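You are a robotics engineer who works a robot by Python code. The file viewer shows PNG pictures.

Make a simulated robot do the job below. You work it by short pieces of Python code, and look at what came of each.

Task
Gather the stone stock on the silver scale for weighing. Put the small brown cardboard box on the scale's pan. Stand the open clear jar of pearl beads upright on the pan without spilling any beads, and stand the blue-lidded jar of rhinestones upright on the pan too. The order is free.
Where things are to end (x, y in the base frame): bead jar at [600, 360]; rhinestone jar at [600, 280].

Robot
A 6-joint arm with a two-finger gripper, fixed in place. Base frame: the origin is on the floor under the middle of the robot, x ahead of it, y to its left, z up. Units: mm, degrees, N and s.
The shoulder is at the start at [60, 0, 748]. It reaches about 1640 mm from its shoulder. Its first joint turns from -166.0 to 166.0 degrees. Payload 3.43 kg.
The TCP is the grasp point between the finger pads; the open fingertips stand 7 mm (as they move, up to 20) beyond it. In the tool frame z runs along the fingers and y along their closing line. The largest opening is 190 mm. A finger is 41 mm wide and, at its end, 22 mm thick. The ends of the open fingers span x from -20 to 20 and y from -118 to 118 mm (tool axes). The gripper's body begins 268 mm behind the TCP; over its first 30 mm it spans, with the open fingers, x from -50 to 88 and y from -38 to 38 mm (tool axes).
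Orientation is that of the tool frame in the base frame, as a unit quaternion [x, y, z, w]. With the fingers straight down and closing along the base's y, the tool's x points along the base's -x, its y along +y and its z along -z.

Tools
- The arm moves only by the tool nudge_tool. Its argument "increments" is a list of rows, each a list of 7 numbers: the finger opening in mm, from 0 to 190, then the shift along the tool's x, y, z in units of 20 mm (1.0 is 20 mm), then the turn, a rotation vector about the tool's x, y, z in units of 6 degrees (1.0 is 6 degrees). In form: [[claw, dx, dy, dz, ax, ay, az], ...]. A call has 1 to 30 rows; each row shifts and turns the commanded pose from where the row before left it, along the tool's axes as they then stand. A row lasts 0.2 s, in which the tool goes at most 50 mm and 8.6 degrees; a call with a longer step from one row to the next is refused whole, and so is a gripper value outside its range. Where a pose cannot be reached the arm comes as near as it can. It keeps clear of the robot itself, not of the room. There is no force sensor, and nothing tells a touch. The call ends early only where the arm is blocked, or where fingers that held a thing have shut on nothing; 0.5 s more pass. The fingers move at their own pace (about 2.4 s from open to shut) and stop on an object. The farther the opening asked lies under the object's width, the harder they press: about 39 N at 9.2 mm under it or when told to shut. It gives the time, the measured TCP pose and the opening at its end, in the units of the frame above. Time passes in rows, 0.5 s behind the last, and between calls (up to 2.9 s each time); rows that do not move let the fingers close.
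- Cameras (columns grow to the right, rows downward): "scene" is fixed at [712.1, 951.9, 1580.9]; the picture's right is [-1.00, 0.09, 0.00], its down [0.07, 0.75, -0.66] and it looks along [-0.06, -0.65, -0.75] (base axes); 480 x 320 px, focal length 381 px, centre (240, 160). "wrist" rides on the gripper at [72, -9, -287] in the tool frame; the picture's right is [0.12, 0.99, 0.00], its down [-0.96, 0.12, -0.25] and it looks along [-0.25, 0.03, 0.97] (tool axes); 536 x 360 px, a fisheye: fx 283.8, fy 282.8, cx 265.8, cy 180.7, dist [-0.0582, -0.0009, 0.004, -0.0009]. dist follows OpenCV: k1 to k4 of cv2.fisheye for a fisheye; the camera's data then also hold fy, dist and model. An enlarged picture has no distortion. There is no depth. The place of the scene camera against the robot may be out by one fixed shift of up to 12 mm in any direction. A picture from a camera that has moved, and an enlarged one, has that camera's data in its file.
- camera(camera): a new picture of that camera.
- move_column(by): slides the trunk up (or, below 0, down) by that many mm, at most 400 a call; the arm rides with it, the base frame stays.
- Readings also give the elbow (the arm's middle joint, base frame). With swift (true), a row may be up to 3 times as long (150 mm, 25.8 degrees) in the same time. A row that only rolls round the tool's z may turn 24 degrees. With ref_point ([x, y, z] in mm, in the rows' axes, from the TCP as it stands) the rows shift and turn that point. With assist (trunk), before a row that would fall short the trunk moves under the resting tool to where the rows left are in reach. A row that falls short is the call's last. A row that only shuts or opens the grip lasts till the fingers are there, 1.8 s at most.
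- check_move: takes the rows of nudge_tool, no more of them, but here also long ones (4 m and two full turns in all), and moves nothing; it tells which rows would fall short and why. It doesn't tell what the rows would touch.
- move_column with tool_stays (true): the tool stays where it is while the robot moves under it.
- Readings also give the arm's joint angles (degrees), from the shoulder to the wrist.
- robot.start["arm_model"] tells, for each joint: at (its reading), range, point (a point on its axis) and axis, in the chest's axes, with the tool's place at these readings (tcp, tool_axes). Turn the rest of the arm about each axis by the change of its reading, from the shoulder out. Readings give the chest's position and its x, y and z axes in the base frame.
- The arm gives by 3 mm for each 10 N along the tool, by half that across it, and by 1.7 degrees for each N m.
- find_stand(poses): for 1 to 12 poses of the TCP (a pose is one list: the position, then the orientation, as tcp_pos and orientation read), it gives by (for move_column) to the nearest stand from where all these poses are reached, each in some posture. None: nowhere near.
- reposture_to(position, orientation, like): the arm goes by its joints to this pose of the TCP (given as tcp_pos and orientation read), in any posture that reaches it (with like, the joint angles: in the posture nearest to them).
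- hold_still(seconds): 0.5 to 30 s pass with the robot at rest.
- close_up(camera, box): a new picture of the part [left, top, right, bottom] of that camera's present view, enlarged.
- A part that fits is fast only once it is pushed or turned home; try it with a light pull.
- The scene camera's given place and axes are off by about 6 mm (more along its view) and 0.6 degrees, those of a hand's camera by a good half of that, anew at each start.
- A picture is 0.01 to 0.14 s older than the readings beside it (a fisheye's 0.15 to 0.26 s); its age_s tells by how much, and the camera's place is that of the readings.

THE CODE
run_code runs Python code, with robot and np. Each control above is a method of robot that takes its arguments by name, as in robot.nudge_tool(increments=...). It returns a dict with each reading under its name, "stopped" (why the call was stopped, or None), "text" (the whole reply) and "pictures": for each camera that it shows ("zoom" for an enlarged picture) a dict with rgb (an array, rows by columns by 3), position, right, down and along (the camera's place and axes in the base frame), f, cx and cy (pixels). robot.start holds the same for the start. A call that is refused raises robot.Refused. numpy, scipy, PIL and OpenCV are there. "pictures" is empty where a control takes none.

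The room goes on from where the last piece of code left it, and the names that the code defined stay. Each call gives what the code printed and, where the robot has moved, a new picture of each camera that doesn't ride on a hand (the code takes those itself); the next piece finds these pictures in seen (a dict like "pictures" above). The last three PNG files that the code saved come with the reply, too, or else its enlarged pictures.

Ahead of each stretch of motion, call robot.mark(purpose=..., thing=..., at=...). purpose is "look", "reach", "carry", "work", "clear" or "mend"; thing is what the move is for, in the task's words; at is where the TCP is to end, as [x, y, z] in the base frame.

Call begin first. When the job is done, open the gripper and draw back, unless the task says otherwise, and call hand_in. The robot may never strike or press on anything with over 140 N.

Request:
begin()

```text
The code runs in /workdir/runs/start0.
clock: 0.0
tcp_pos: [897.1, 246.5, 1072.4]
orientation: [0.0, 1.0, 0.001, 0.0]
width: 190.1
joint angles: [-16.4, 28.2, 0.0, 51.5, 0.0, 100.3, 16.5]
elbow: [420.5, 104.9, 1352.5]
trunk travel left (down, up): [-123.0, 117.0]
chest position: [0.0, -0.2, 748.8]
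chest axes: [[1.0, -0.0002, -0.0001], [0.0002, 1.0, -0.0002], [0.0001, 0.0002, 1.0]]
at 0 s; pictures: scene
```

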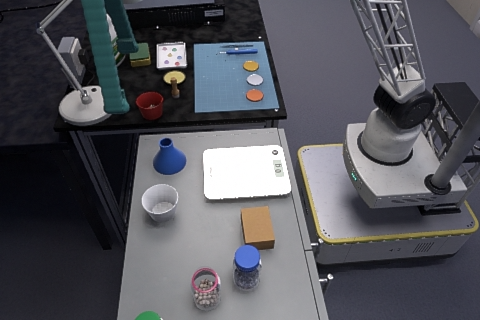

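```python
import pprint
from PIL import Image
s=robot.start
for k,v in s.items():
    if k!='pictures': print(k, v)
for k,v in s['pictures'].items():
    print(k,{a:b for a,b in v.items() if a!='rgb'})
w0=robot.camera(camera='wrist')
print(w0['text'])
pw=w0['pictures']['wrist']; print({a:b for a,b in pw.items() if a!='rgb'})
Image.fromarray(pw['rgb']).resize((1072,720),Image.LANCZOS).save('w0.png')
z1=robot.close_up(camera='scene',box=[180,130,330,230]); 
z2=robot.close_up(camera='scene',box=[150,200,330,320]); 
print(z1['text'])
print({a:b for a,b in z1['pictures']['zoom'].items() if a!='rgb'}, z1['pictures']['zoom']['rgb'].shape)
Image.fromarray(z1['pictures']['zoom']['rgb']).save('z1.png')
Image.fromarray(z2['pictures']['zoom']['rgb']).save('z2.png')
```

```text
stopped None
text clock: 0.0
tcp_pos: [897.1, 246.5, 1072.4]
orientation: [0.0, 1.0, 0.001, 0.0]
width: 190.1
joint angles: [-16.4, 28.2, 0.0, 51.5, 0.0, 100.3, 16.5]
elbow: [420.5, 104.9, 1352.5]
trunk travel left (down, up): [-123.0, 117.0]
chest position: [0.0, -0.2, 748.8]
chest axes: [[1.0, -0.0002, -0.0001], [0.0002, 1.0, -0.0002], [0.0001, 0.0002, 1.0]]
clock 0.0
tcp_pos [897.1, 246.5, 1072.4]
orientation [0.0, 1.0, 0.001, 0.0]
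width 190.1
joint angles [-16.4, 28.2, 0.0, 51.5, 0.0, 100.3, 16.5]
elbow [420.5, 104.9, 1352.5]
trunk travel left (down, up) [-123.0, 117.0]
chest position [0.0, -0.2, 748.8]
chest axes [[1.0, -0.0002, -0.0001], [0.0002, 1.0, -0.0002], [0.0001, 0.0002, 1.0]]
arm_model {'at': [-16.45, 28.18, 0.0, 51.49, 0.0, 100.33, 16.46], 'range': [[-164.0, 164.0], [-84.0, 118.0], [0.0, 0.0], [2.0, 147.0], [-164.0, 164.0], [-115.0, 115.0], [-172.0, 172.0]], 'point': [[59.9, -0.1, -214.3], [59.9, -0.1, 0.1], [156.0, 28.2, 187.2], [420.6, 106.3, 601.4], [567.1, 149.5, 677.7], [895.8, 246.6, 740.2], [895.8, 246.6, 670.2]], 'axis': [[0.0001, 0.0002, -1.0], [-0.2832, 0.9591, 0.0001], [0.0, 0.0, 0.0], [-0.2832, 0.9591, 0.0001], [0.9435, 0.2786, 0.1794], [-0.2832, 0.9591, 0.0001], [0.0001, 0.0001, -1.0]], 'slides': [False, False, False, False, False, False, False], 'tcp': [895.9, 246.6, 325.2], 'tool_axes': [[-1.0, 0.0002, -0.0001], [0.0002, 1.0, 0.0001], [0.0001, 0.0001, -1.0]]}
scene {'position': array([ 712.1,  951.9, 1580.9]), 'right': array([-0.9956,  0.0935,  0.    ]), 'down': array([ 0.0705,  0.7509, -0.6566]), 'along': array([-0.0614, -0.6537, -0.7542]), 'f': 381.0, 'cx': 240.0, 'cy': 160.0, 'age_s': 0.029}
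wrist {'position': array([ 824.8,  238.6, 1360.4]), 'right': array([-1.190e-01,  9.929e-01,  4.000e-04]), 'down': array([0.9624, 0.1152, 0.2461]), 'along': array([ 0.2443,  0.0296, -0.9692]), 'f': 283.8, 'cx': 265.8, 'cy': 180.7, 'fy': 282.8, 'dist': array([-0.0582, -0.0009,  0.004 , -0.0009]), 'model': 'fisheye', 'age_s': 0.243}
taken
{'position': array([ 824.8,  238.6, 1360.4]), 'right': array([-1.190e-01,  9.929e-01,  4.000e-04]), 'down': array([0.9624, 0.1152, 0.2461]), 'along': array([ 0.2443,  0.0296, -0.9692]), 'f': 283.8, 'cx': 265.8, 'cy': 180.7, 'fy': 282.8, 'dist': array([-0.0582, -0.0009,  0.004 , -0.0009]), 'model': 'fisheye', 'age_s': 0.243}
3.20 times; it has an f, cx and cy of its own
{'position': array([ 712.1,  951.9, 1580.9]), 'right': array([-0.9956,  0.0935,  0.    ]), 'down': array([ 0.0705,  0.7509, -0.6566]), 'along': array([-0.0614, -0.6537, -0.7542]), 'f': 1219.1, 'cx': 192.0, 'cy': 96.0, 'age_s': 0.029} (320, 480, 3)
at 0 s; pictures: w0.png, z1.png, z2.png
```

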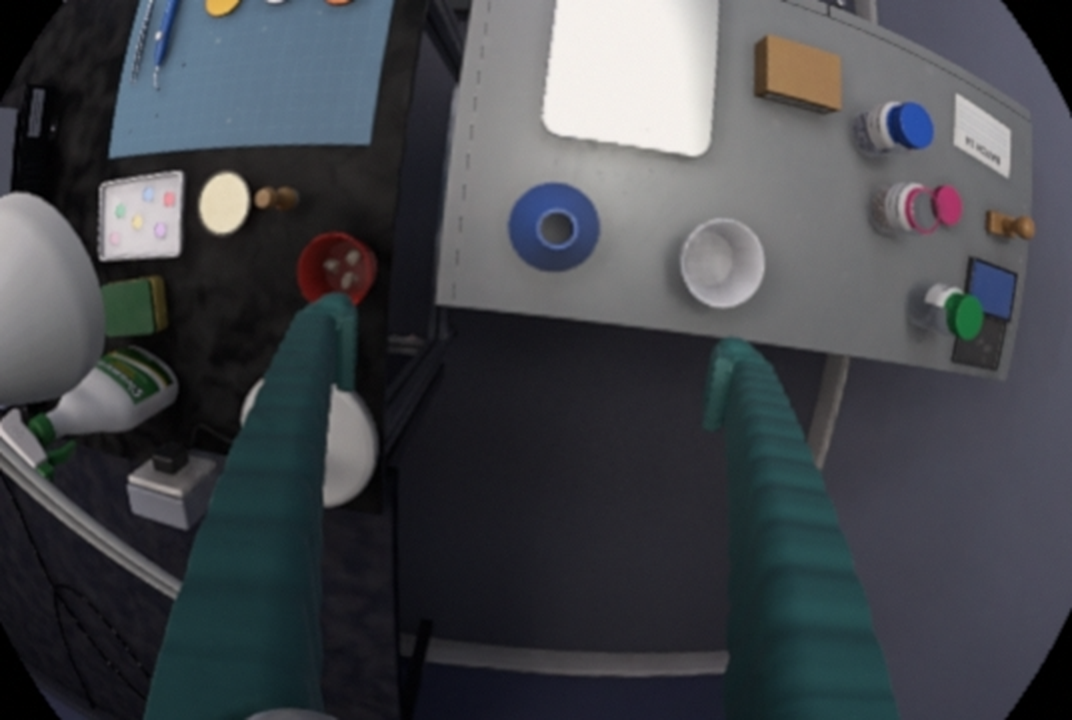

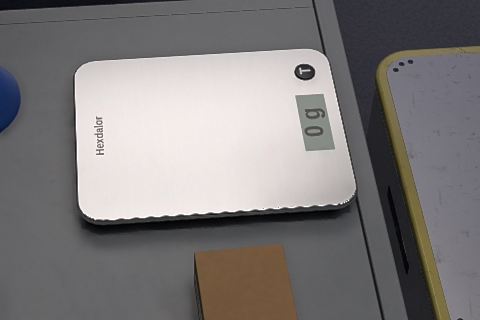

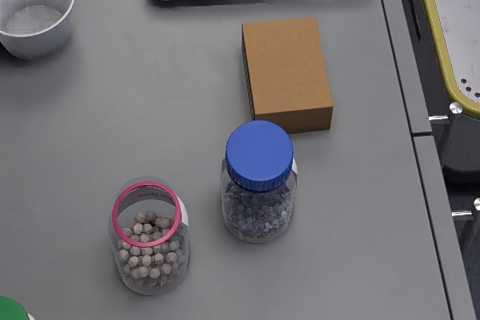

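```python
import cv2
from scipy.spatial.transform import Rotation as Rot
def cu(cam,box,name=None,scale=2):
    r=robot.close_up(camera=cam,box=box); p=r['pictures']['zoom']
    if name: 
        im=Image.fromarray(p['rgb']); im.resize((im.width*scale,im.height*scale),Image.BICUBIC).save(name)
    return p
def ray(p,u,v,scale=1):
    if scale!=1:
        u=u/scale; v=v/scale
    if p.get('model')=='fisheye':
        K=np.array([[p['f'],0,p['cx']],[0,p['fy'],p['cy']],[0,0,1]])
        x,y=cv2.fisheye.undistortPoints(np.array([[[u,v]]],float),K,np.array(p['dist']))[0,0]
    else:
        x=(u-p['cx'])/p['f']; y=(v-p['cy'])/p.get('fy',p['f'])
    d=np.array(p['along'])+x*np.array(p['right'])+y*np.array(p['down'])
    return np.array(p['position'],float), d/np.linalg.norm(d)
def onz(r,z):
    o,d=r; return o+d*(z-o[2])/d[2]
def tri(*rs):
    A=np.zeros((3,3));b=np.zeros(3)
    for o,d in rs:
        M=np.eye(3)-np.outer(d,d);A+=M;b+=M@o
    x=np.linalg.solve(A,b)
    return x,[round(float(np.linalg.norm(np.cross(x-o,d))),1) for o,d in rs]
def proj(p,X,scale=1):
    X=np.atleast_2d(X)-p['position']
    c=np.stack([X@p['right'],X@p['down'],X@p['along']],1)
    if p.get('model')=='fisheye':
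        K=np.array([[p['f'],0,p['cx']],[0,p['fy'],p['cy']],[0,0,1]])
        return cv2.fisheye.distortPoints((c[:,:2]/c[:,2:])[None],K,np.array(p['dist']))[0]*scale
    return np.stack([p['cx']+p['f']*c[:,0]/c[:,2],p['cy']+p.get('fy',p['f'])*c[:,1]/c[:,2]],1)*scale
np.set_printoptions(precision=1,suppress=True)
S_box=cu('scene',[215,195,305,255],'a.png')
W_box=cu('wrist',[360,5,450,65],'b.png')
W_j=cu('wrist',[400,40,520,125],'c.png')
for p in (S_box,W_box,W_j): print({a:b for a,b in p.items() if a!='rgb'}, p['rgb'].shape)
```

```text
{'position': array([ 712.1,  951.9, 1580.9]), 'right': array([-1. ,  0.1,  0. ]), 'down': array([ 0.1,  0.8, -0.7]), 'along': array([-0.1, -0.7, -0.8]), 'f': 2031.8, 'cx': 133.3, 'cy': -186.7, 'age_s': 0.029} (320, 480, 3)
{'position': array([ 824.8,  238.6, 1360.4]), 'right': array([-0.1,  1. ,  0. ]), 'down': array([1. , 0.1, 0.2]), 'along': array([ 0.2,  0. , -1. ]), 'f': 853.0, 'cx': -319.1, 'cy': 873.5, 'age_s': 0.243} (536, 536, 3)
{'position': array([ 824.8,  238.6, 1360.4]), 'right': array([-0.1,  1. ,  0. ]), 'down': array([1. , 0.1, 0.2]), 'along': array([ 0.2,  0. , -1. ]), 'f': 455.4, 'cx': -241.0, 'cy': 533.7, 'age_s': 0.243} (536, 536, 3)
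at 0 s; pictures: a.png, b.png, c.png
```

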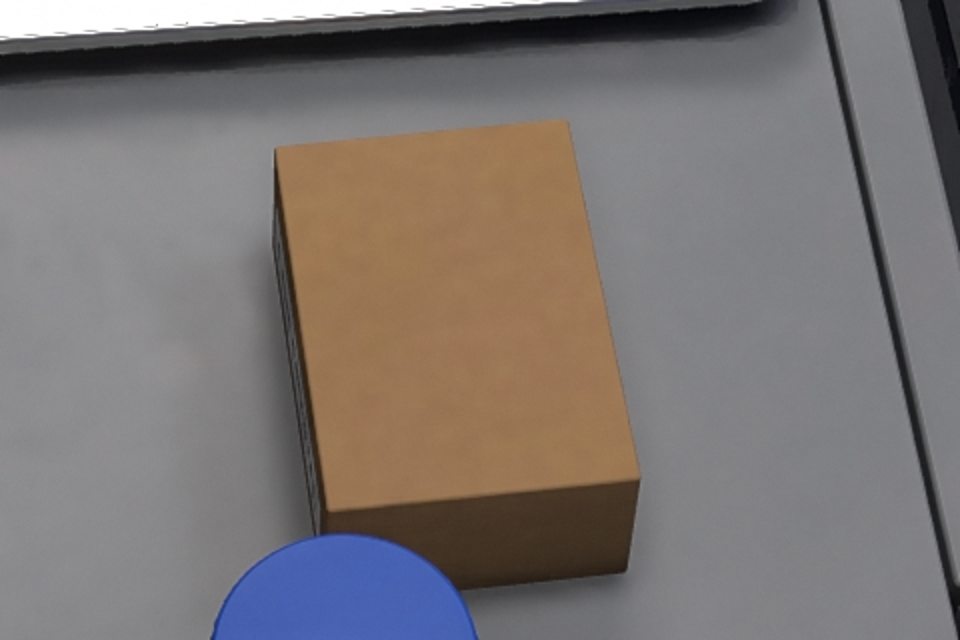

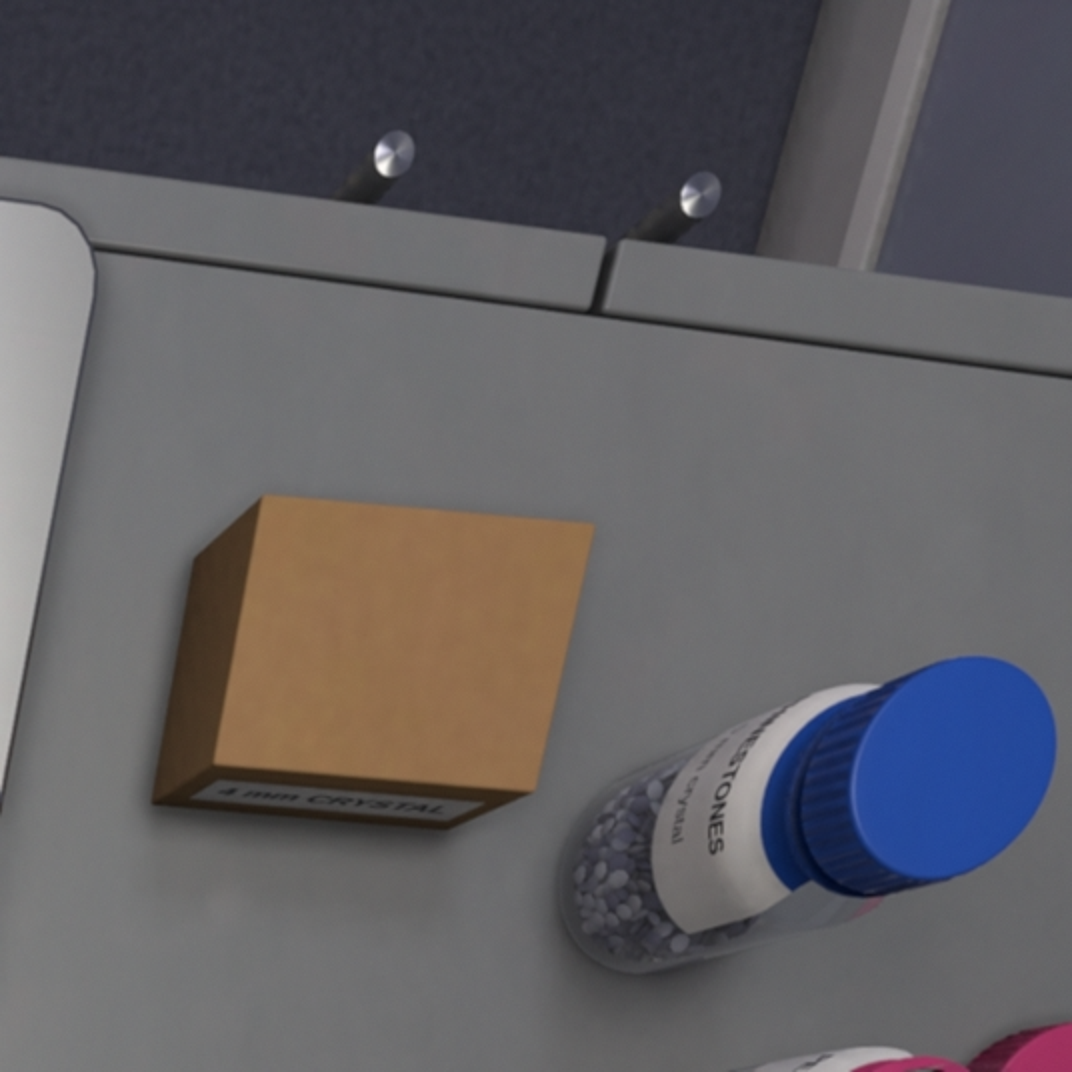

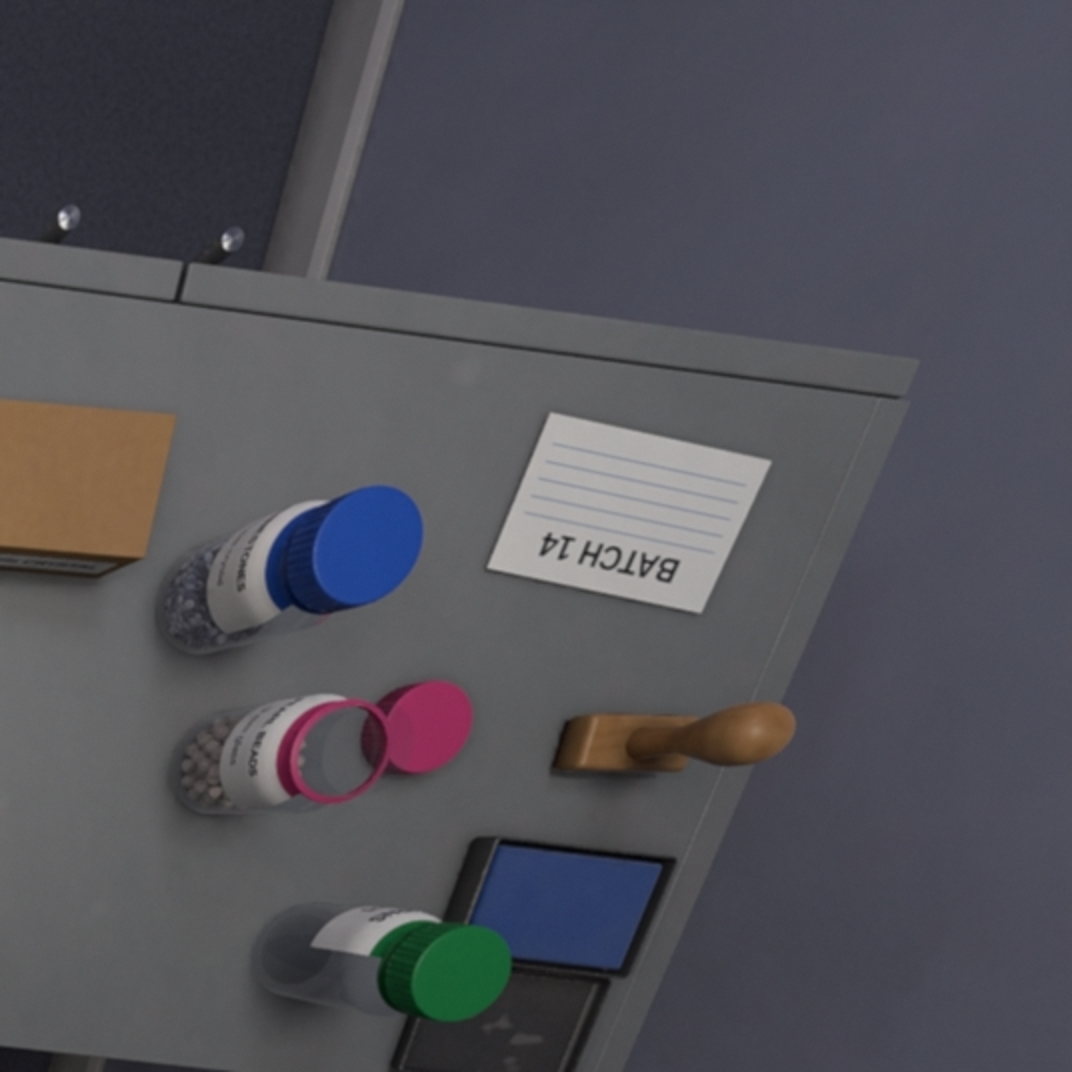

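```python
pairs={'top +x-y':((276,148),(214,765)),'top -x-y':((568,120),(264,495)),'top -x+y':((640,478),(595,523)),'top +x+y':((327,511),(535,793))}
for k,(a,b) in pairs.items():
    print(k,tri(ray(S_box,*a,2),ray(W_box,*b,2)))
S_j=cu('scene',[170,235,290,315],'a.png')
S_s=cu('scene',[190,135,310,215],'b.png')
W_s=cu('wrist',[255,0,375,90],'c.png')
```

```text
top +x-y (array([657.6, 455.7, 837.7]), [6.3, 6.3])
top -x-y (array([592.8, 453.4, 837.3]), [6.5, 6.5])
top -x+y (array([589.9, 542.5, 837.9]), [7.4, 7.4])
top +x+y (array([654.9, 545. , 838.6]), [7.1, 7.1])
at 0 s; pictures: a.png, b.png, c.png
```

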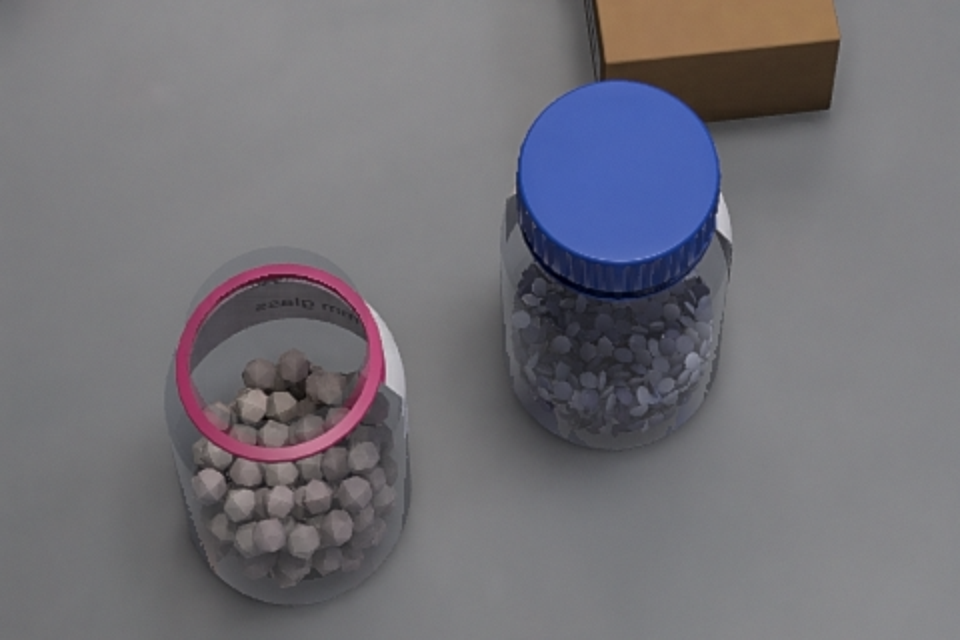

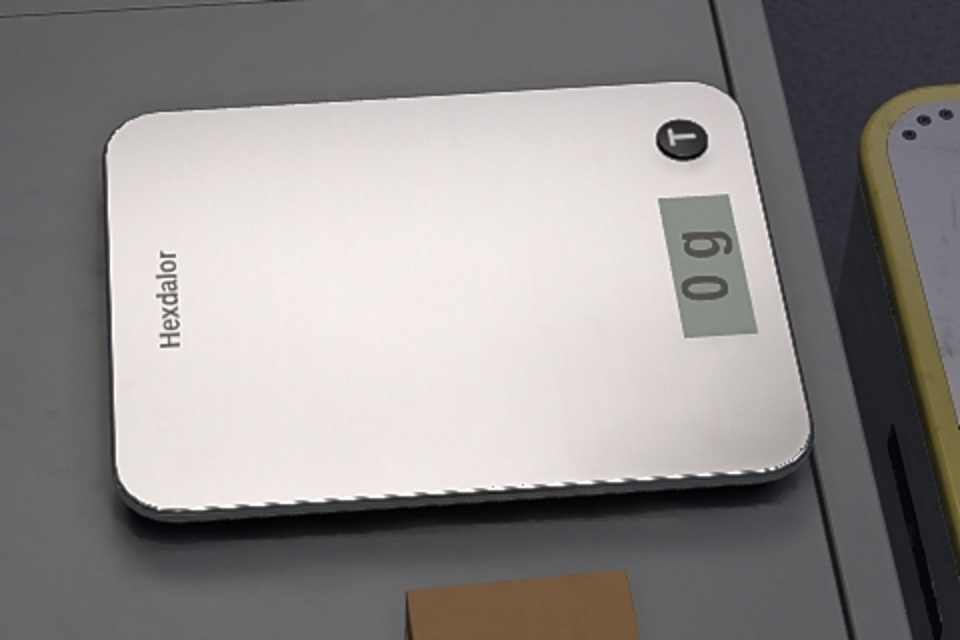

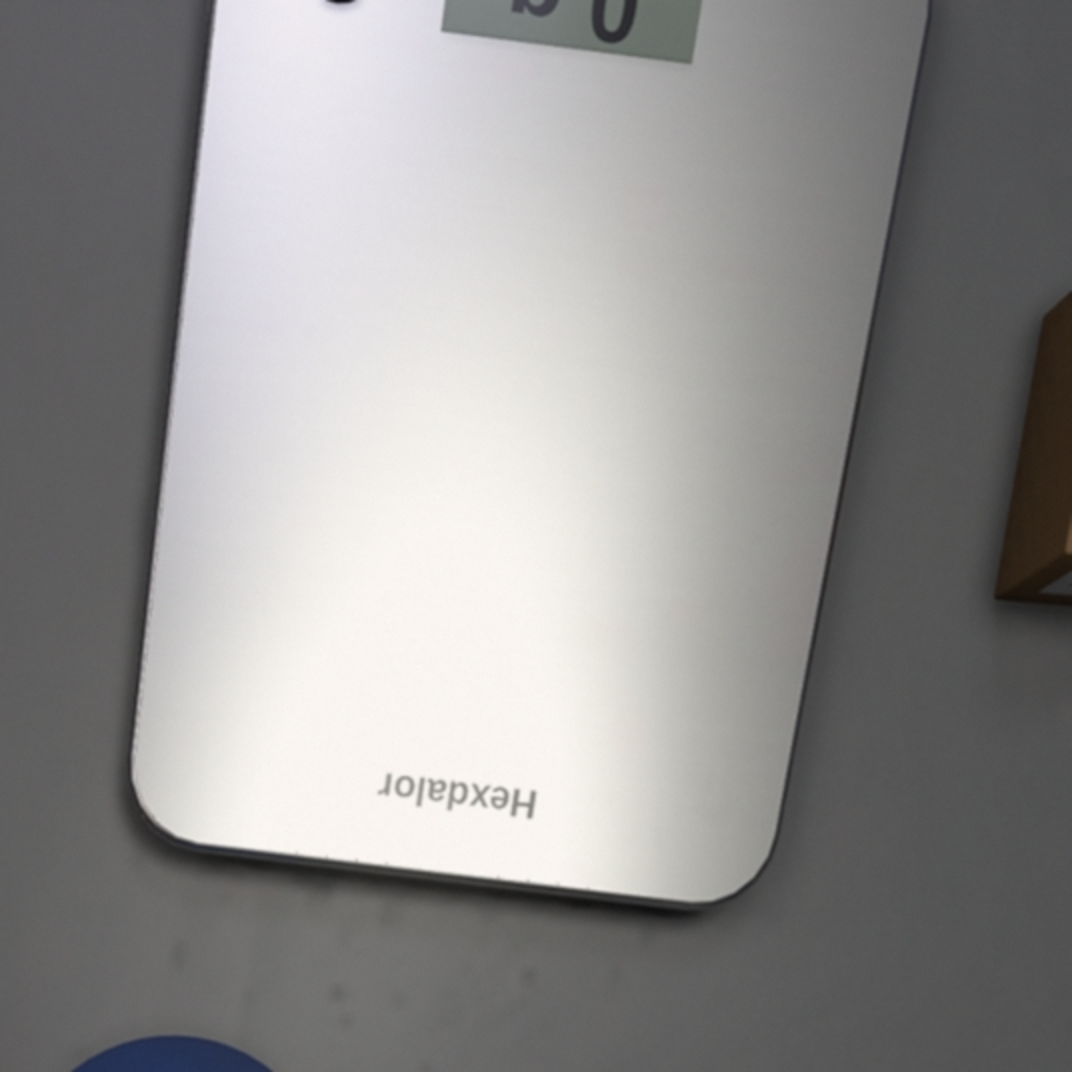

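```python
def show(k,r1,r2):
    x,e=tri(r1,r2); print(k,x,e,'S',onz(r1,x[2]),'W',onz(r2,x[2]))
for k,(a,b) in pairs.items(): show(k,ray(S_box,*a,2),ray(W_box,*b,2))
show('disp -y',ray(S_s,658,199,2),ray(W_s,441,31,2))
show('disp +y',ray(S_s,685,338,2),ray(W_s,692,63,2))
show('H',ray(S_s,179,348,2),ray(W_s,537,789,2))
show('blue lid',ray(S_j,619,171,2),ray(W_box,955,768,2))
show('pink rim',ray(S_j,280,362,2),ray(W_j,339,752,2))
# scale corners
for z in (820,):
  for uv in [(105,160),(150,113),(690,82),(742,110),(811,430),(770,470),(160,512),(117,470),(682,139),(728,194),(758,333)]:
    print(uv,onz(ray(S_s,*uv,2),z))
  for uv in [(132,770),(190,843),(700,903),(775,840),(928,10),(216,0)]:
    print(uv,onz(ray(W_s,*uv,2),z))
# box bottom
for uv,top in [((152,803),(214,765)),((193,558),(264,495)),((450,828),(535,793))]:
    T=onz(ray(W_box,*top,2),838)
    print(tri(ray(W_box,*uv,2),(T,np.array([0,0,1.]))))
T=onz(ray(S_box,640,478,2),838);print(tri(ray(S_box,626,572,2),(T,np.array([0,0,1.]))))
S_all=cu('scene',[0,0,240,160],'a.png')
```

```text
top +x-y [657.6 455.7 837.7] [6.3, 6.3] S [663.7 458.1 837.7] W [651.1 454.7 837.7]
top -x-y [592.8 453.4 837.3] [6.5, 6.5] S [599.1 456.5 837.3] W [585.9 452.5 837.3]
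top -x+y [589.9 542.5 837.9] [7.4, 7.4] S [597.  545.5 837.9] W [582.  541.8 837.9]
top +x+y [654.9 545.  838.6] [7.1, 7.1] S [661.7 547.4 838.6] W [647.6 544.2 838.6]
disp -y [558.4 291.6 814.7] [6.0, 6.0] S [564.  295.4 814.7] W [552.  290.2 814.7]
disp +y [558.3 351.6 815.3] [6.3, 6.3] S [564.3 355.3 815.3] W [551.6 350.4 815.3]
H [719.9 342.7 816.3] [6.3, 6.3] S [725.9 344.9 816.3] W [713.6 341.6 816.3]
blue lid [658.6 608.2 900.6] [7.2, 7.2] S [665.6 610.4 900.6] W [651.2 607.6 900.6]
pink rim [743.  641.3 882. ] [7.3, 7.3] S [750.1 642.8 882. ] W [735.7 640.1 882. ]
(105, 160) [746.8 265.5 820. ]
(150, 113) [731.  245.5 820. ]
(690, 82) [546.2 248.3 820. ]
(742, 110) [530.7 262.9 820. ]
(811, 430) [531.9 398.6 820. ]
(770, 470) [547.2 412.6 820. ]
(160, 512) [734.5 410.8 820. ]
(117, 470) [747.  393.8 820. ]
(682, 139) [553.  274.1 820. ]
(728, 194) [541.6 299.9 820. ]
(758, 333) [541.7 359.1 820. ]
(132, 770) [722.2 237.5 820. ]
(190, 843) [737.6 254.5 820. ]
(700, 903) [736.2 387.6 820. ]
(775, 840) [719.  403.7 820. ]
(928, 10) [536.9 402.3 820. ]
(216, 0) [554.8 236.3 820. ]
(array([651. , 454.5, 800.4]), [0.2, 0.2])
(array([586.2, 452.1, 798.3]), [0.1, 0.1])
(array([647.1, 544.3, 800.3]), [0.4, 0.4])
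(array([597.1, 545.5, 797.9]), [0.1, 0.1])
at 0 s; pictures: a.png
```

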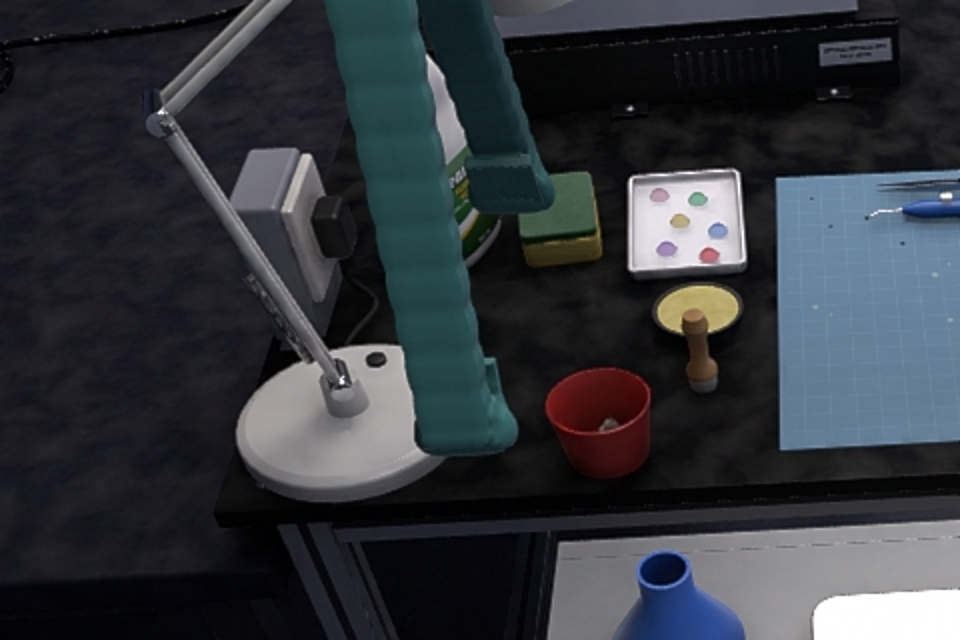

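```python
def dist(p,a,b,z): return np.linalg.norm(onz(ray(p,*a,2),z)-onz(ray(p,*b,2),z))
print('lid',dist(S_j,(518,172),(720,170),900),'body',dist(S_j,(500,262),(733,262),866),'rim',dist(S_j,(177,362),(383,362),882),'body',dist(S_j,(166,410),(407,410),864))
def Rdown(yaw):  # yaw 0: closing along y
    return Rot.from_euler('z',yaw,degrees=True)*Rot.from_quat([0,1,0,0])
cmd={'p':np.array(s['tcp_pos'],float),'R':Rot.from_quat(s['orientation']),'w':190}
def rows_from(ps,Rs,ws):
    rows=[];p=cmd['p'].copy();R=cmd['R']
    for q,Q,w in zip(ps,Rs,ws):
        d=R.inv().apply(q-p)/20; a=np.degrees((R.inv()*Q).as_rotvec())/6
        rows.append([float(w),*map(float,d),*map(float,a)]);p=np.array(q);R=Q
    return rows
def plan(way,R1=None,w=None,step=35,r=40,n=None,turn=(0,1)):
    P=[cmd['p']]+[np.array(x,float) for x in way]
    pts=[P[0]]
    for i in range(1,len(P)-1):
        a,b,c=P[i-1],P[i],P[i+1]
        la,lc=np.linalg.norm(a-b),np.linalg.norm(c-b)
        A=b+(a-b)/la*min(r,la*(1 if i==1 else .5));C=b+(c-b)/lc*min(r,lc*(1 if i==len(P)-2 else .5))
        for t in np.linspace(0,1,20): pts.append((1-t)**2*A+2*t*(1-t)*b+t*t*C)
    pts.append(P[-1]);pts=np.array(pts)
    L=np.r_[0,np.cumsum(np.linalg.norm(np.diff(pts,axis=0),axis=1))]
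    R0=cmd['R'];R1=R0 if R1 is None else R1
    rv=(R0.inv()*R1).as_rotvec()
    if n is None: n=max(2,int(np.ceil(L[-1]*1.5/step)))
    t=np.arange(1,n+1)/n; u=3*t*t-2*t**3
    ps=np.stack([np.interp(u*L[-1],L,pts[:,k]) for k in range(3)],1)
    v=np.clip((t-turn[0])/(turn[1]-turn[0]),0,1); v=.5*v+.5*(3*v*v-2*v**3)
    Rs=[R0*Rot.from_rotvec(rv*x) for x in v]
    ws=[cmd['w'] if w is None else w]*n
    return ps,Rs,ws
def rep(r): print({k:r[k] for k in ('clock','tcp_pos','orientation','width','joint angles','stopped')})
def go(pl):
    ps,Rs,ws=pl
    r=robot.nudge_tool(increments=rows_from(*pl))
    cmd.update(p=np.array(ps[-1]),R=Rs[-1],w=ws[-1]); rep(r); print('cmd',cmd['p']); return r
pl=plan([[655,608,965]],Rdown(0),w=85,step=45)
print(len(pl[0]),robot.check_move(increments=rows_from(*pl))['text'])
poses=[[655,608,850,*Rdown(0).as_quat()],[600,280,866,*Rdown(0).as_quat()],[743,641,845,*Rdown(90).as_quat()],[600,360,860,*Rdown(90).as_quat()],[624,499,825,*Rdown(0).as_quat()],[690,322,840,*Rdown(0).as_quat()]]
print(robot.find_stand(poses=[[float(x) for x in p] for p in poses])['text'])
print(robot.check_move(increments=rows_from([np.array(p[:3],float) for p in poses],[Rot.from_quat(p[3:]) for p in poses],[85]*6))['text'])
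S_f=cu('scene',[85,25,175,125],'a.png')
W_f=cu('wrist',[130,110,400,250],'b.png')
R=cmd['R']
for y in (-118,-95,95,118):
  for x in (-20,20):
    X=cmd['p']+R.apply([x,y,7]); print(x,y,proj(S_f,X,2),proj(W_f,X,2))
```

```text
lid 49.0476811919154 body 58.14946248618714 rim 49.13423532658403 body 58.33527084390231
15 every row is in reach
by: 100.0
every row is in reach
-20 -118 [[434.7 157. ]] [[147.4 550. ]]
20 -118 [[542.6 151.4]] [[150.4 420.9]]
-20 -95 [[428.  191.9]] [[222.4 558.6]]
20 -95 [[537.7 186.1]] [[227.9 430. ]]
-20 95 [[362.4 532. ]] [[830.3 628.5]]
20 95 [[489.9 524.2]] [[855.4 504.4]]
-20 118 [[353.  580.7]] [[902.5 636.8]]
20 118 [[483.1 572.6]] [[929.9 513.3]]
at 0 s; pictures: scene, a.png, b.png
```

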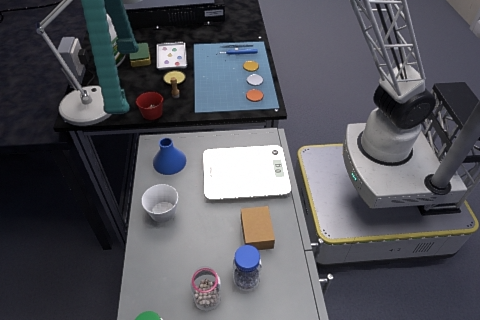

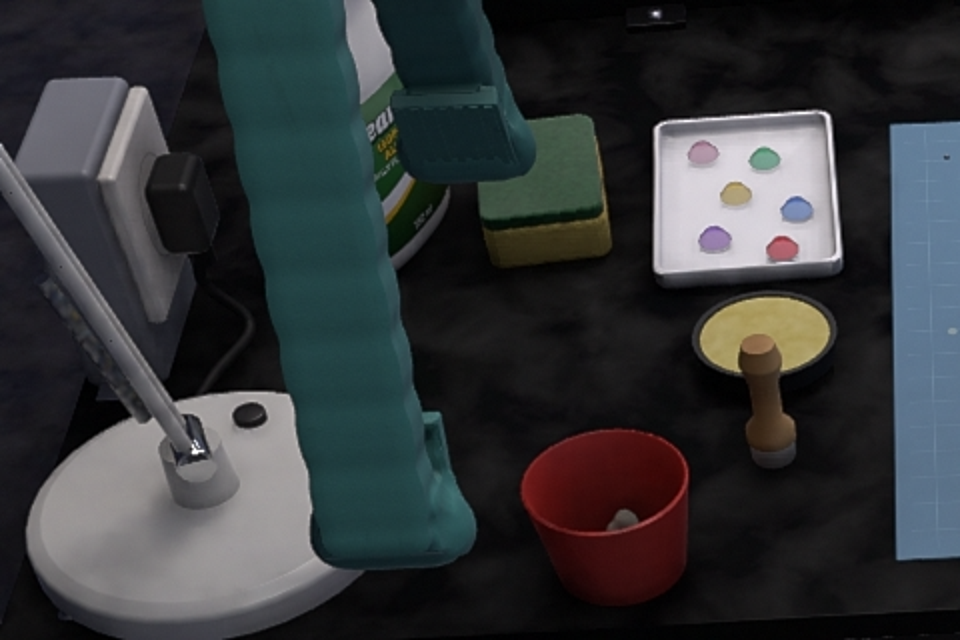

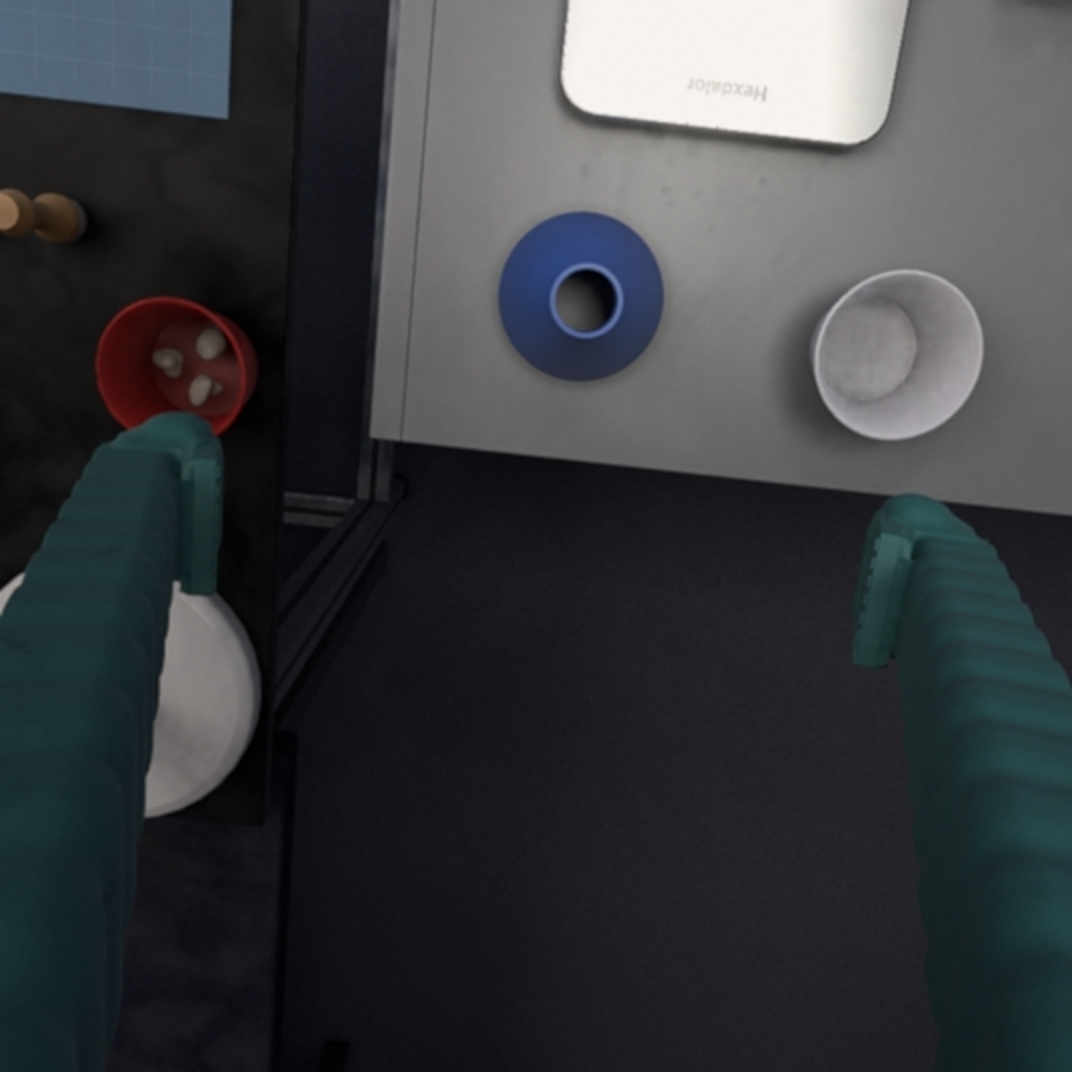

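```python
for p in poses+[[743,641,845,*Rdown(-90).as_quat()],[600,360,860,*Rdown(-90).as_quat()],[600,360,1000,*Rdown(-90).as_quat()],[600,280,1000,*Rdown(0).as_quat()]]:
    print(np.array(p),robot.find_stand(poses=[[float(x) for x in p]])['text'], robot.check_move(increments=rows_from([np.array(p[:3],float)],[Rot.from_quat(p[3:])],[85]))['text'])
from scipy.optimize import least_squares
am=s['arm_model']
def fk(q):
    p=np.array(am['tcp']);R=Rot.from_matrix(np.array(am['tool_axes']).T)
    for i in range(6,-1,-1):
        r=Rot.from_rotvec(np.array(am['axis'][i])*np.radians(q[i]-am['at'][i]));c=np.array(am['point'][i])
        p=c+r.apply(p-c);R=r*R
    return p+np.array([0,0,748.8]),R
def ik(p,R):
    f=lambda q:np.r_[fk(q)[0]-p,300*(fk(q)[1].inv()*R).as_rotvec(),q[2]]
    return least_squares(f,am['at']).x
for p in poses+[[600,280,1000,*Rdown(0).as_quat()],[600,280,960,*Rdown(0).as_quat()]]: print(ik(np.array(p[:3]),Rot.from_quat(p[3:])))
```

```text
[655. 608. 850.   0.   1.   0.   0.] by: 100.0 every row is in reach
[600. 280. 866.   0.   1.   0.   0.] by: 0.0 every row is in reach
[743.  641.  845.   -0.7   0.7   0.    0. ] by: 100.0 every row is in reach
[600.  360.  860.   -0.7   0.7   0.    0. ] by: 0.0 every row is in reach
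[624. 499. 825.   0.   1.   0.   0.] by: 0.0 every row is in reach
[690. 322. 840.   0.   1.   0.   0.] by: 0.0 every row is in reach
[743.  641.  845.    0.7   0.7   0.    0. ] by: 100.0 every row is in reach
[600.  360.  860.    0.7   0.7   0.    0. ] by: 0.0 every row is in reach
[ 600.   360.  1000.     0.7    0.7    0.     0. ] by: 0.0 every row is in reach
[ 600.  280. 1000.    0.    1.    0.    0.] by: 0.0 every row is in reach
[-45.6  25.4  -0.   81.4   0.   73.2  45.6]
[-27.4   6.   -0.  108.2  -0.   65.8  27.4]
[-43.2  33.   -0.   68.6   0.   78.4 -46.8]
[-33.7   9.3  -0.  104.6  -0.   66.  -56.3]
[-41.5  18.2   0.   96.    0.   65.8  41.5]
[-27.1  14.3  -0.  100.   -0.   65.7  27.1]
[-27.4   3.9  -0.   95.5  -0.   80.6  27.4]
[-27.4   4.2  -0.   99.6  -0.   76.2  27.4]
at 0 s; pictures: scene
```

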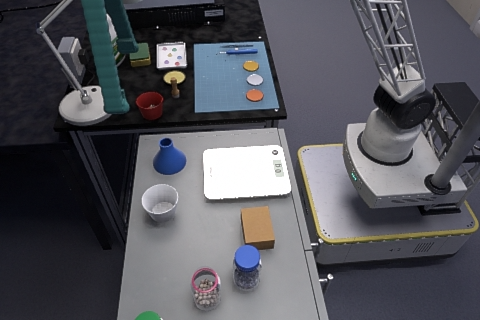

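```python
robot.mark(purpose='reach',thing='blue-lidded jar of rhinestones',at=[653,608,858])
r=go(plan([[653,608,960]],Rdown(0),w=85,step=45))
W1=robot.camera(camera='wrist')['pictures']['wrist']
Image.fromarray(W1['rgb']).resize((1072,720),Image.LANCZOS).save('a.png')
W1z=cu('wrist',[166,80,366,280],'b.png')
S1=cu('scene',[180,160,330,300],'c.png')
print(W1z['position'])
```

```text
{'clock': 3.5, 'tcp_pos': [651.8, 609.0, 961.0], 'orientation': [0.0, 1.0, -0.002, 0.003], 'width': 84.8, 'joint angles': [-46.0, 24.2, 0.0, 71.0, -0.4, 84.7, 46.0], 'stopped': None}
cmd [653. 608. 960.]
[ 579.2  600.4 1246.4]
at 4 s; pictures: scene, a.png, b.png, c.png
```

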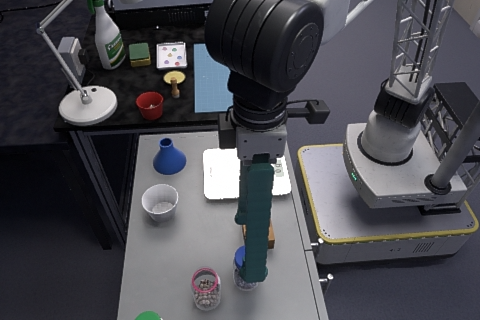

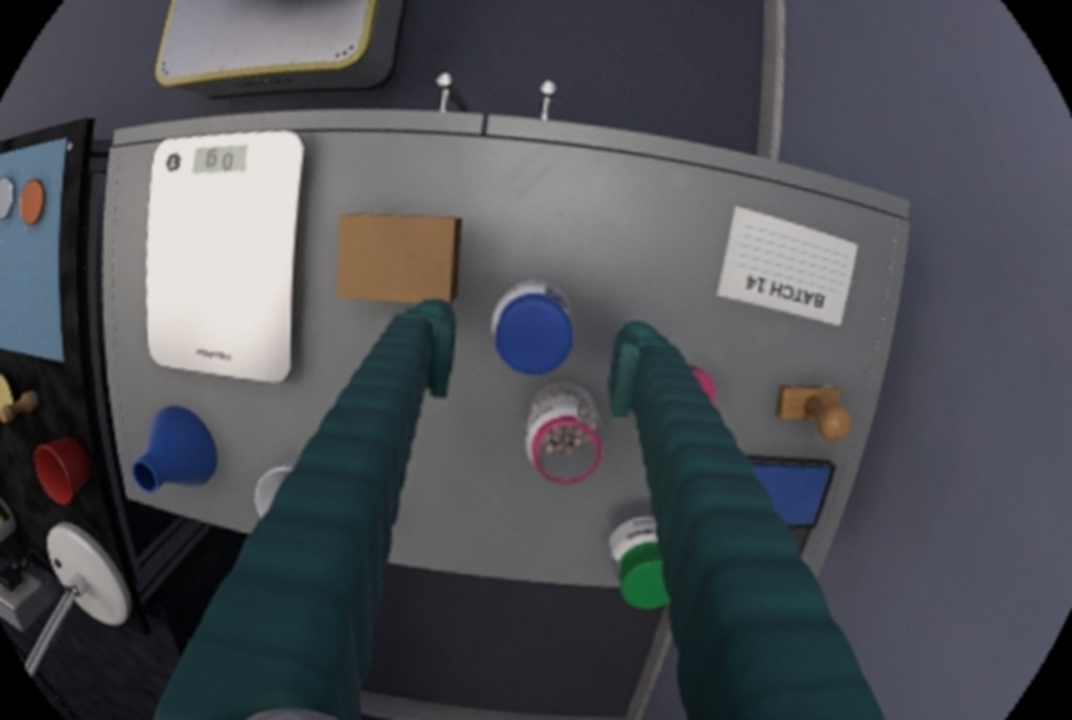

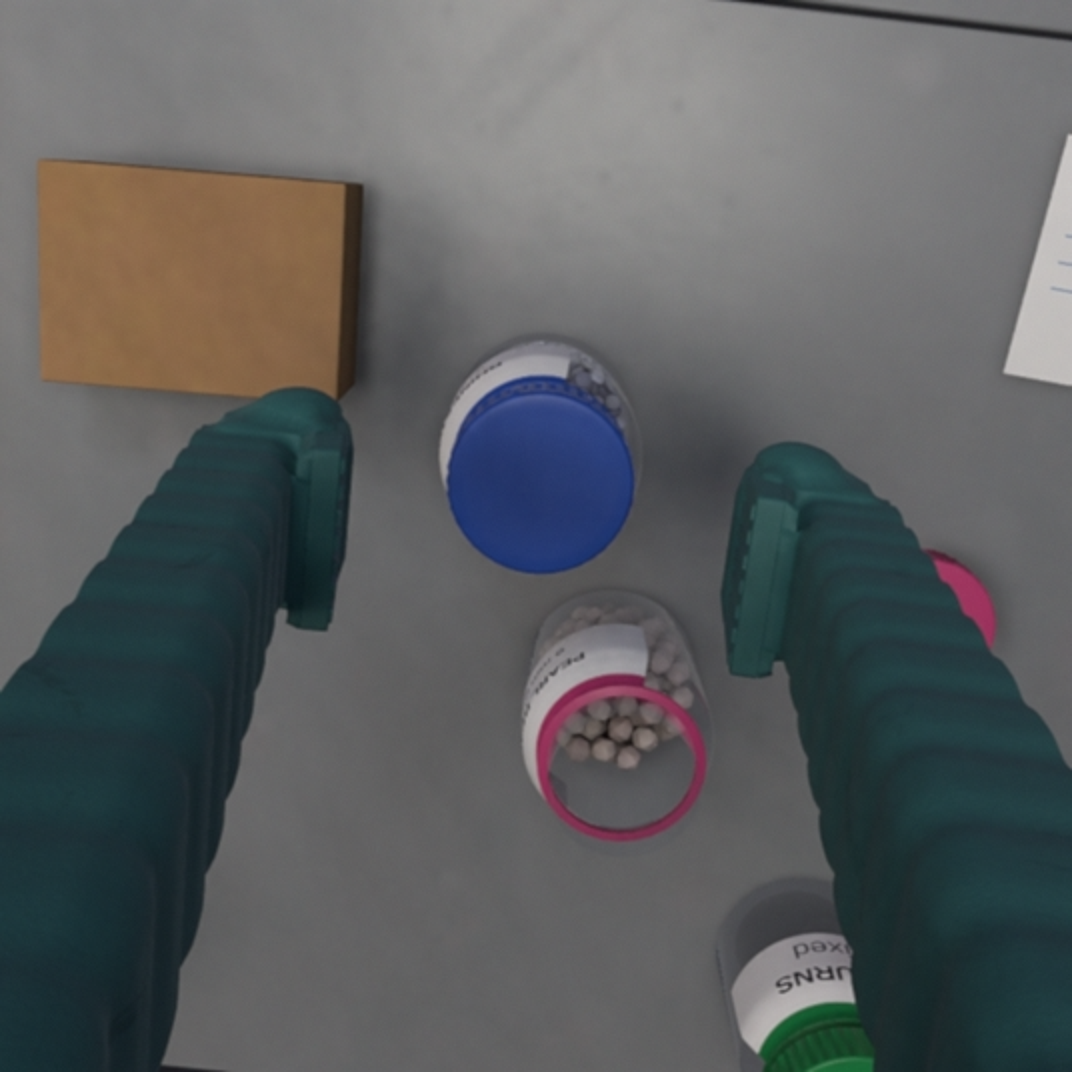

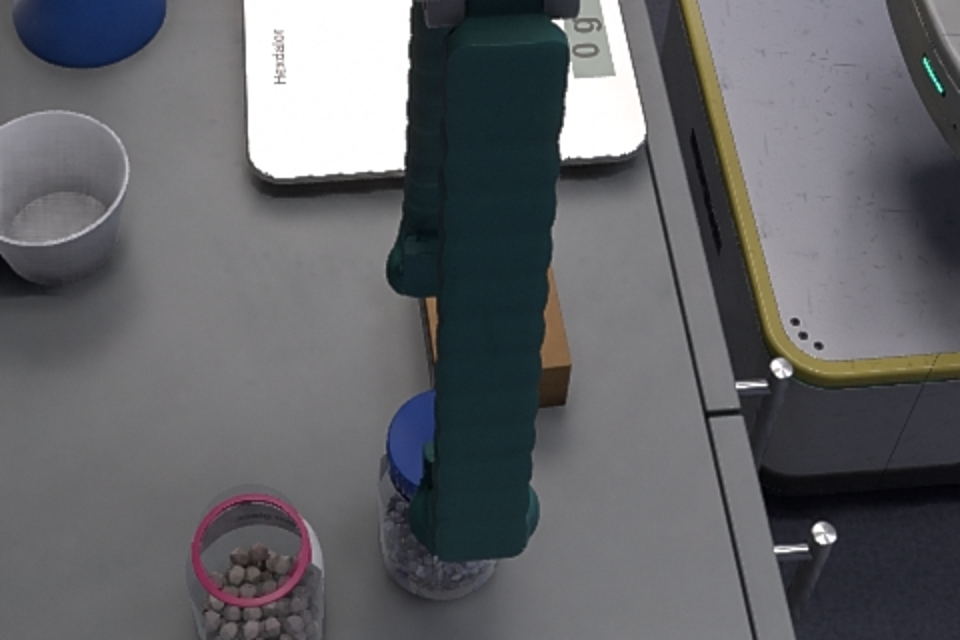

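```python
show('lid',ray(W1z,540,481,2),ray(W_box,955,768,2))
show('rim',ray(W1z,622,763,2),ray(W_j,339,752,2))
show('box -x-y',ray(W1z,38,160,2),ray(W_box,264,495,2))
show('box -x+y',ray(W1z,346,182,2),ray(W_box,595,523,2))
show('box +x-y',ray(W1z,42,379,2),ray(W_box,214,765,2))
show('paper',ray(W1z,1004,373,2),ray(W_j,486,569,2))
show('paper',ray(W1z,1068,134,2),ray(W_j,551,413,2))
W1s=cu('wrist',[70,60,160,120],'a.png')
W1t=cu('wrist',[70,130,160,200],'b.png')
R=Rot.from_quat(r['orientation']);P=np.array(r['tcp_pos'])
for y in (-42.5,0,42.5):
  for x in (-15,0,15):
    for z in (-15,15):
      X=P+R.apply([x,y,z]); print(x,y,z,proj(W1z,X,2),proj(S1,X,2))
```

```text
lid [652.  608.6 900.4] [1.2, 1.2] S [652.9 609.3 900.4] W [651.1 607.7 900.4]
rim [736.2 642.5 880.5] [1.2, 1.2] S [737.3 643.3 880.5] W [735.5 641.4 880.5]
box -x-y [587.5 453.8 836.6] [2.1, 2.1] S [589.3 455.  836.6] W [585.6 452.8 836.6]
box -x+y [583.3 543.3 837.1] [1.9, 1.9] S [584.9 544.4 837.1] W [581.7 542.3 837.1]
box +x-y [651.9 456.5 835.6] [1.7, 1.7] S [653.3 457.5 835.6] W [650.4 455.6 835.6]
paper [619.1 756.6 802.5] [1.5, 1.5] S [620.2 757.7 802.5] W [618.1 755.3 802.5]
paper [543.4 760.5 804.4] [1.6, 1.6] S [544.6 761.5 804.4] W [542.3 759.3 804.4]
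-15 -42.5 -15 [[327.6 598.5]] [[433.9 256. ]]
-15 -42.5 15 [[346.8 560.7]] [[432.7 294.6]]
0 -42.5 -15 [[333.5 528.7]] [[470.4 253.2]]
0 -42.5 15 [[352.4 497. ]] [[468.1 291.9]]
15 -42.5 -15 [[339.6 457.1]] [[506.8 250.4]]
15 -42.5 15 [[358.1 431.8]] [[503.4 289.1]]
-15 0 -15 [[531.2 621.4]] [[444.9 348. ]]
-15 0 15 [[531.4 581.6]] [[443.3 385.2]]
0 0 -15 [[539.7 552.3]] [[482.9 344.9]]
0 0 15 [[539.1 518.5]] [[480.1 382.2]]
15 0 -15 [[548.5 481.3]] [[520.7 341.9]]
15 0 15 [[547.  453.8]] [[516.8 379.2]]
-15 42.5 -15 [[732.9 644.2]] [[456.9 447.8]]
-15 42.5 15 [[714.4 602.4]] [[454.9 483.2]]
0 42.5 -15 [[744.1 575.6]] [[496.4 444.4]]
0 42.5 15 [[724.3 539.8]] [[493.1 479.9]]
15 42.5 -15 [[755.5 505.2]] [[535.9 441.1]]
15 42.5 15 [[734.4 475.7]] [[531.2 476.7]]
at 4 s; pictures: a.png, b.png
```

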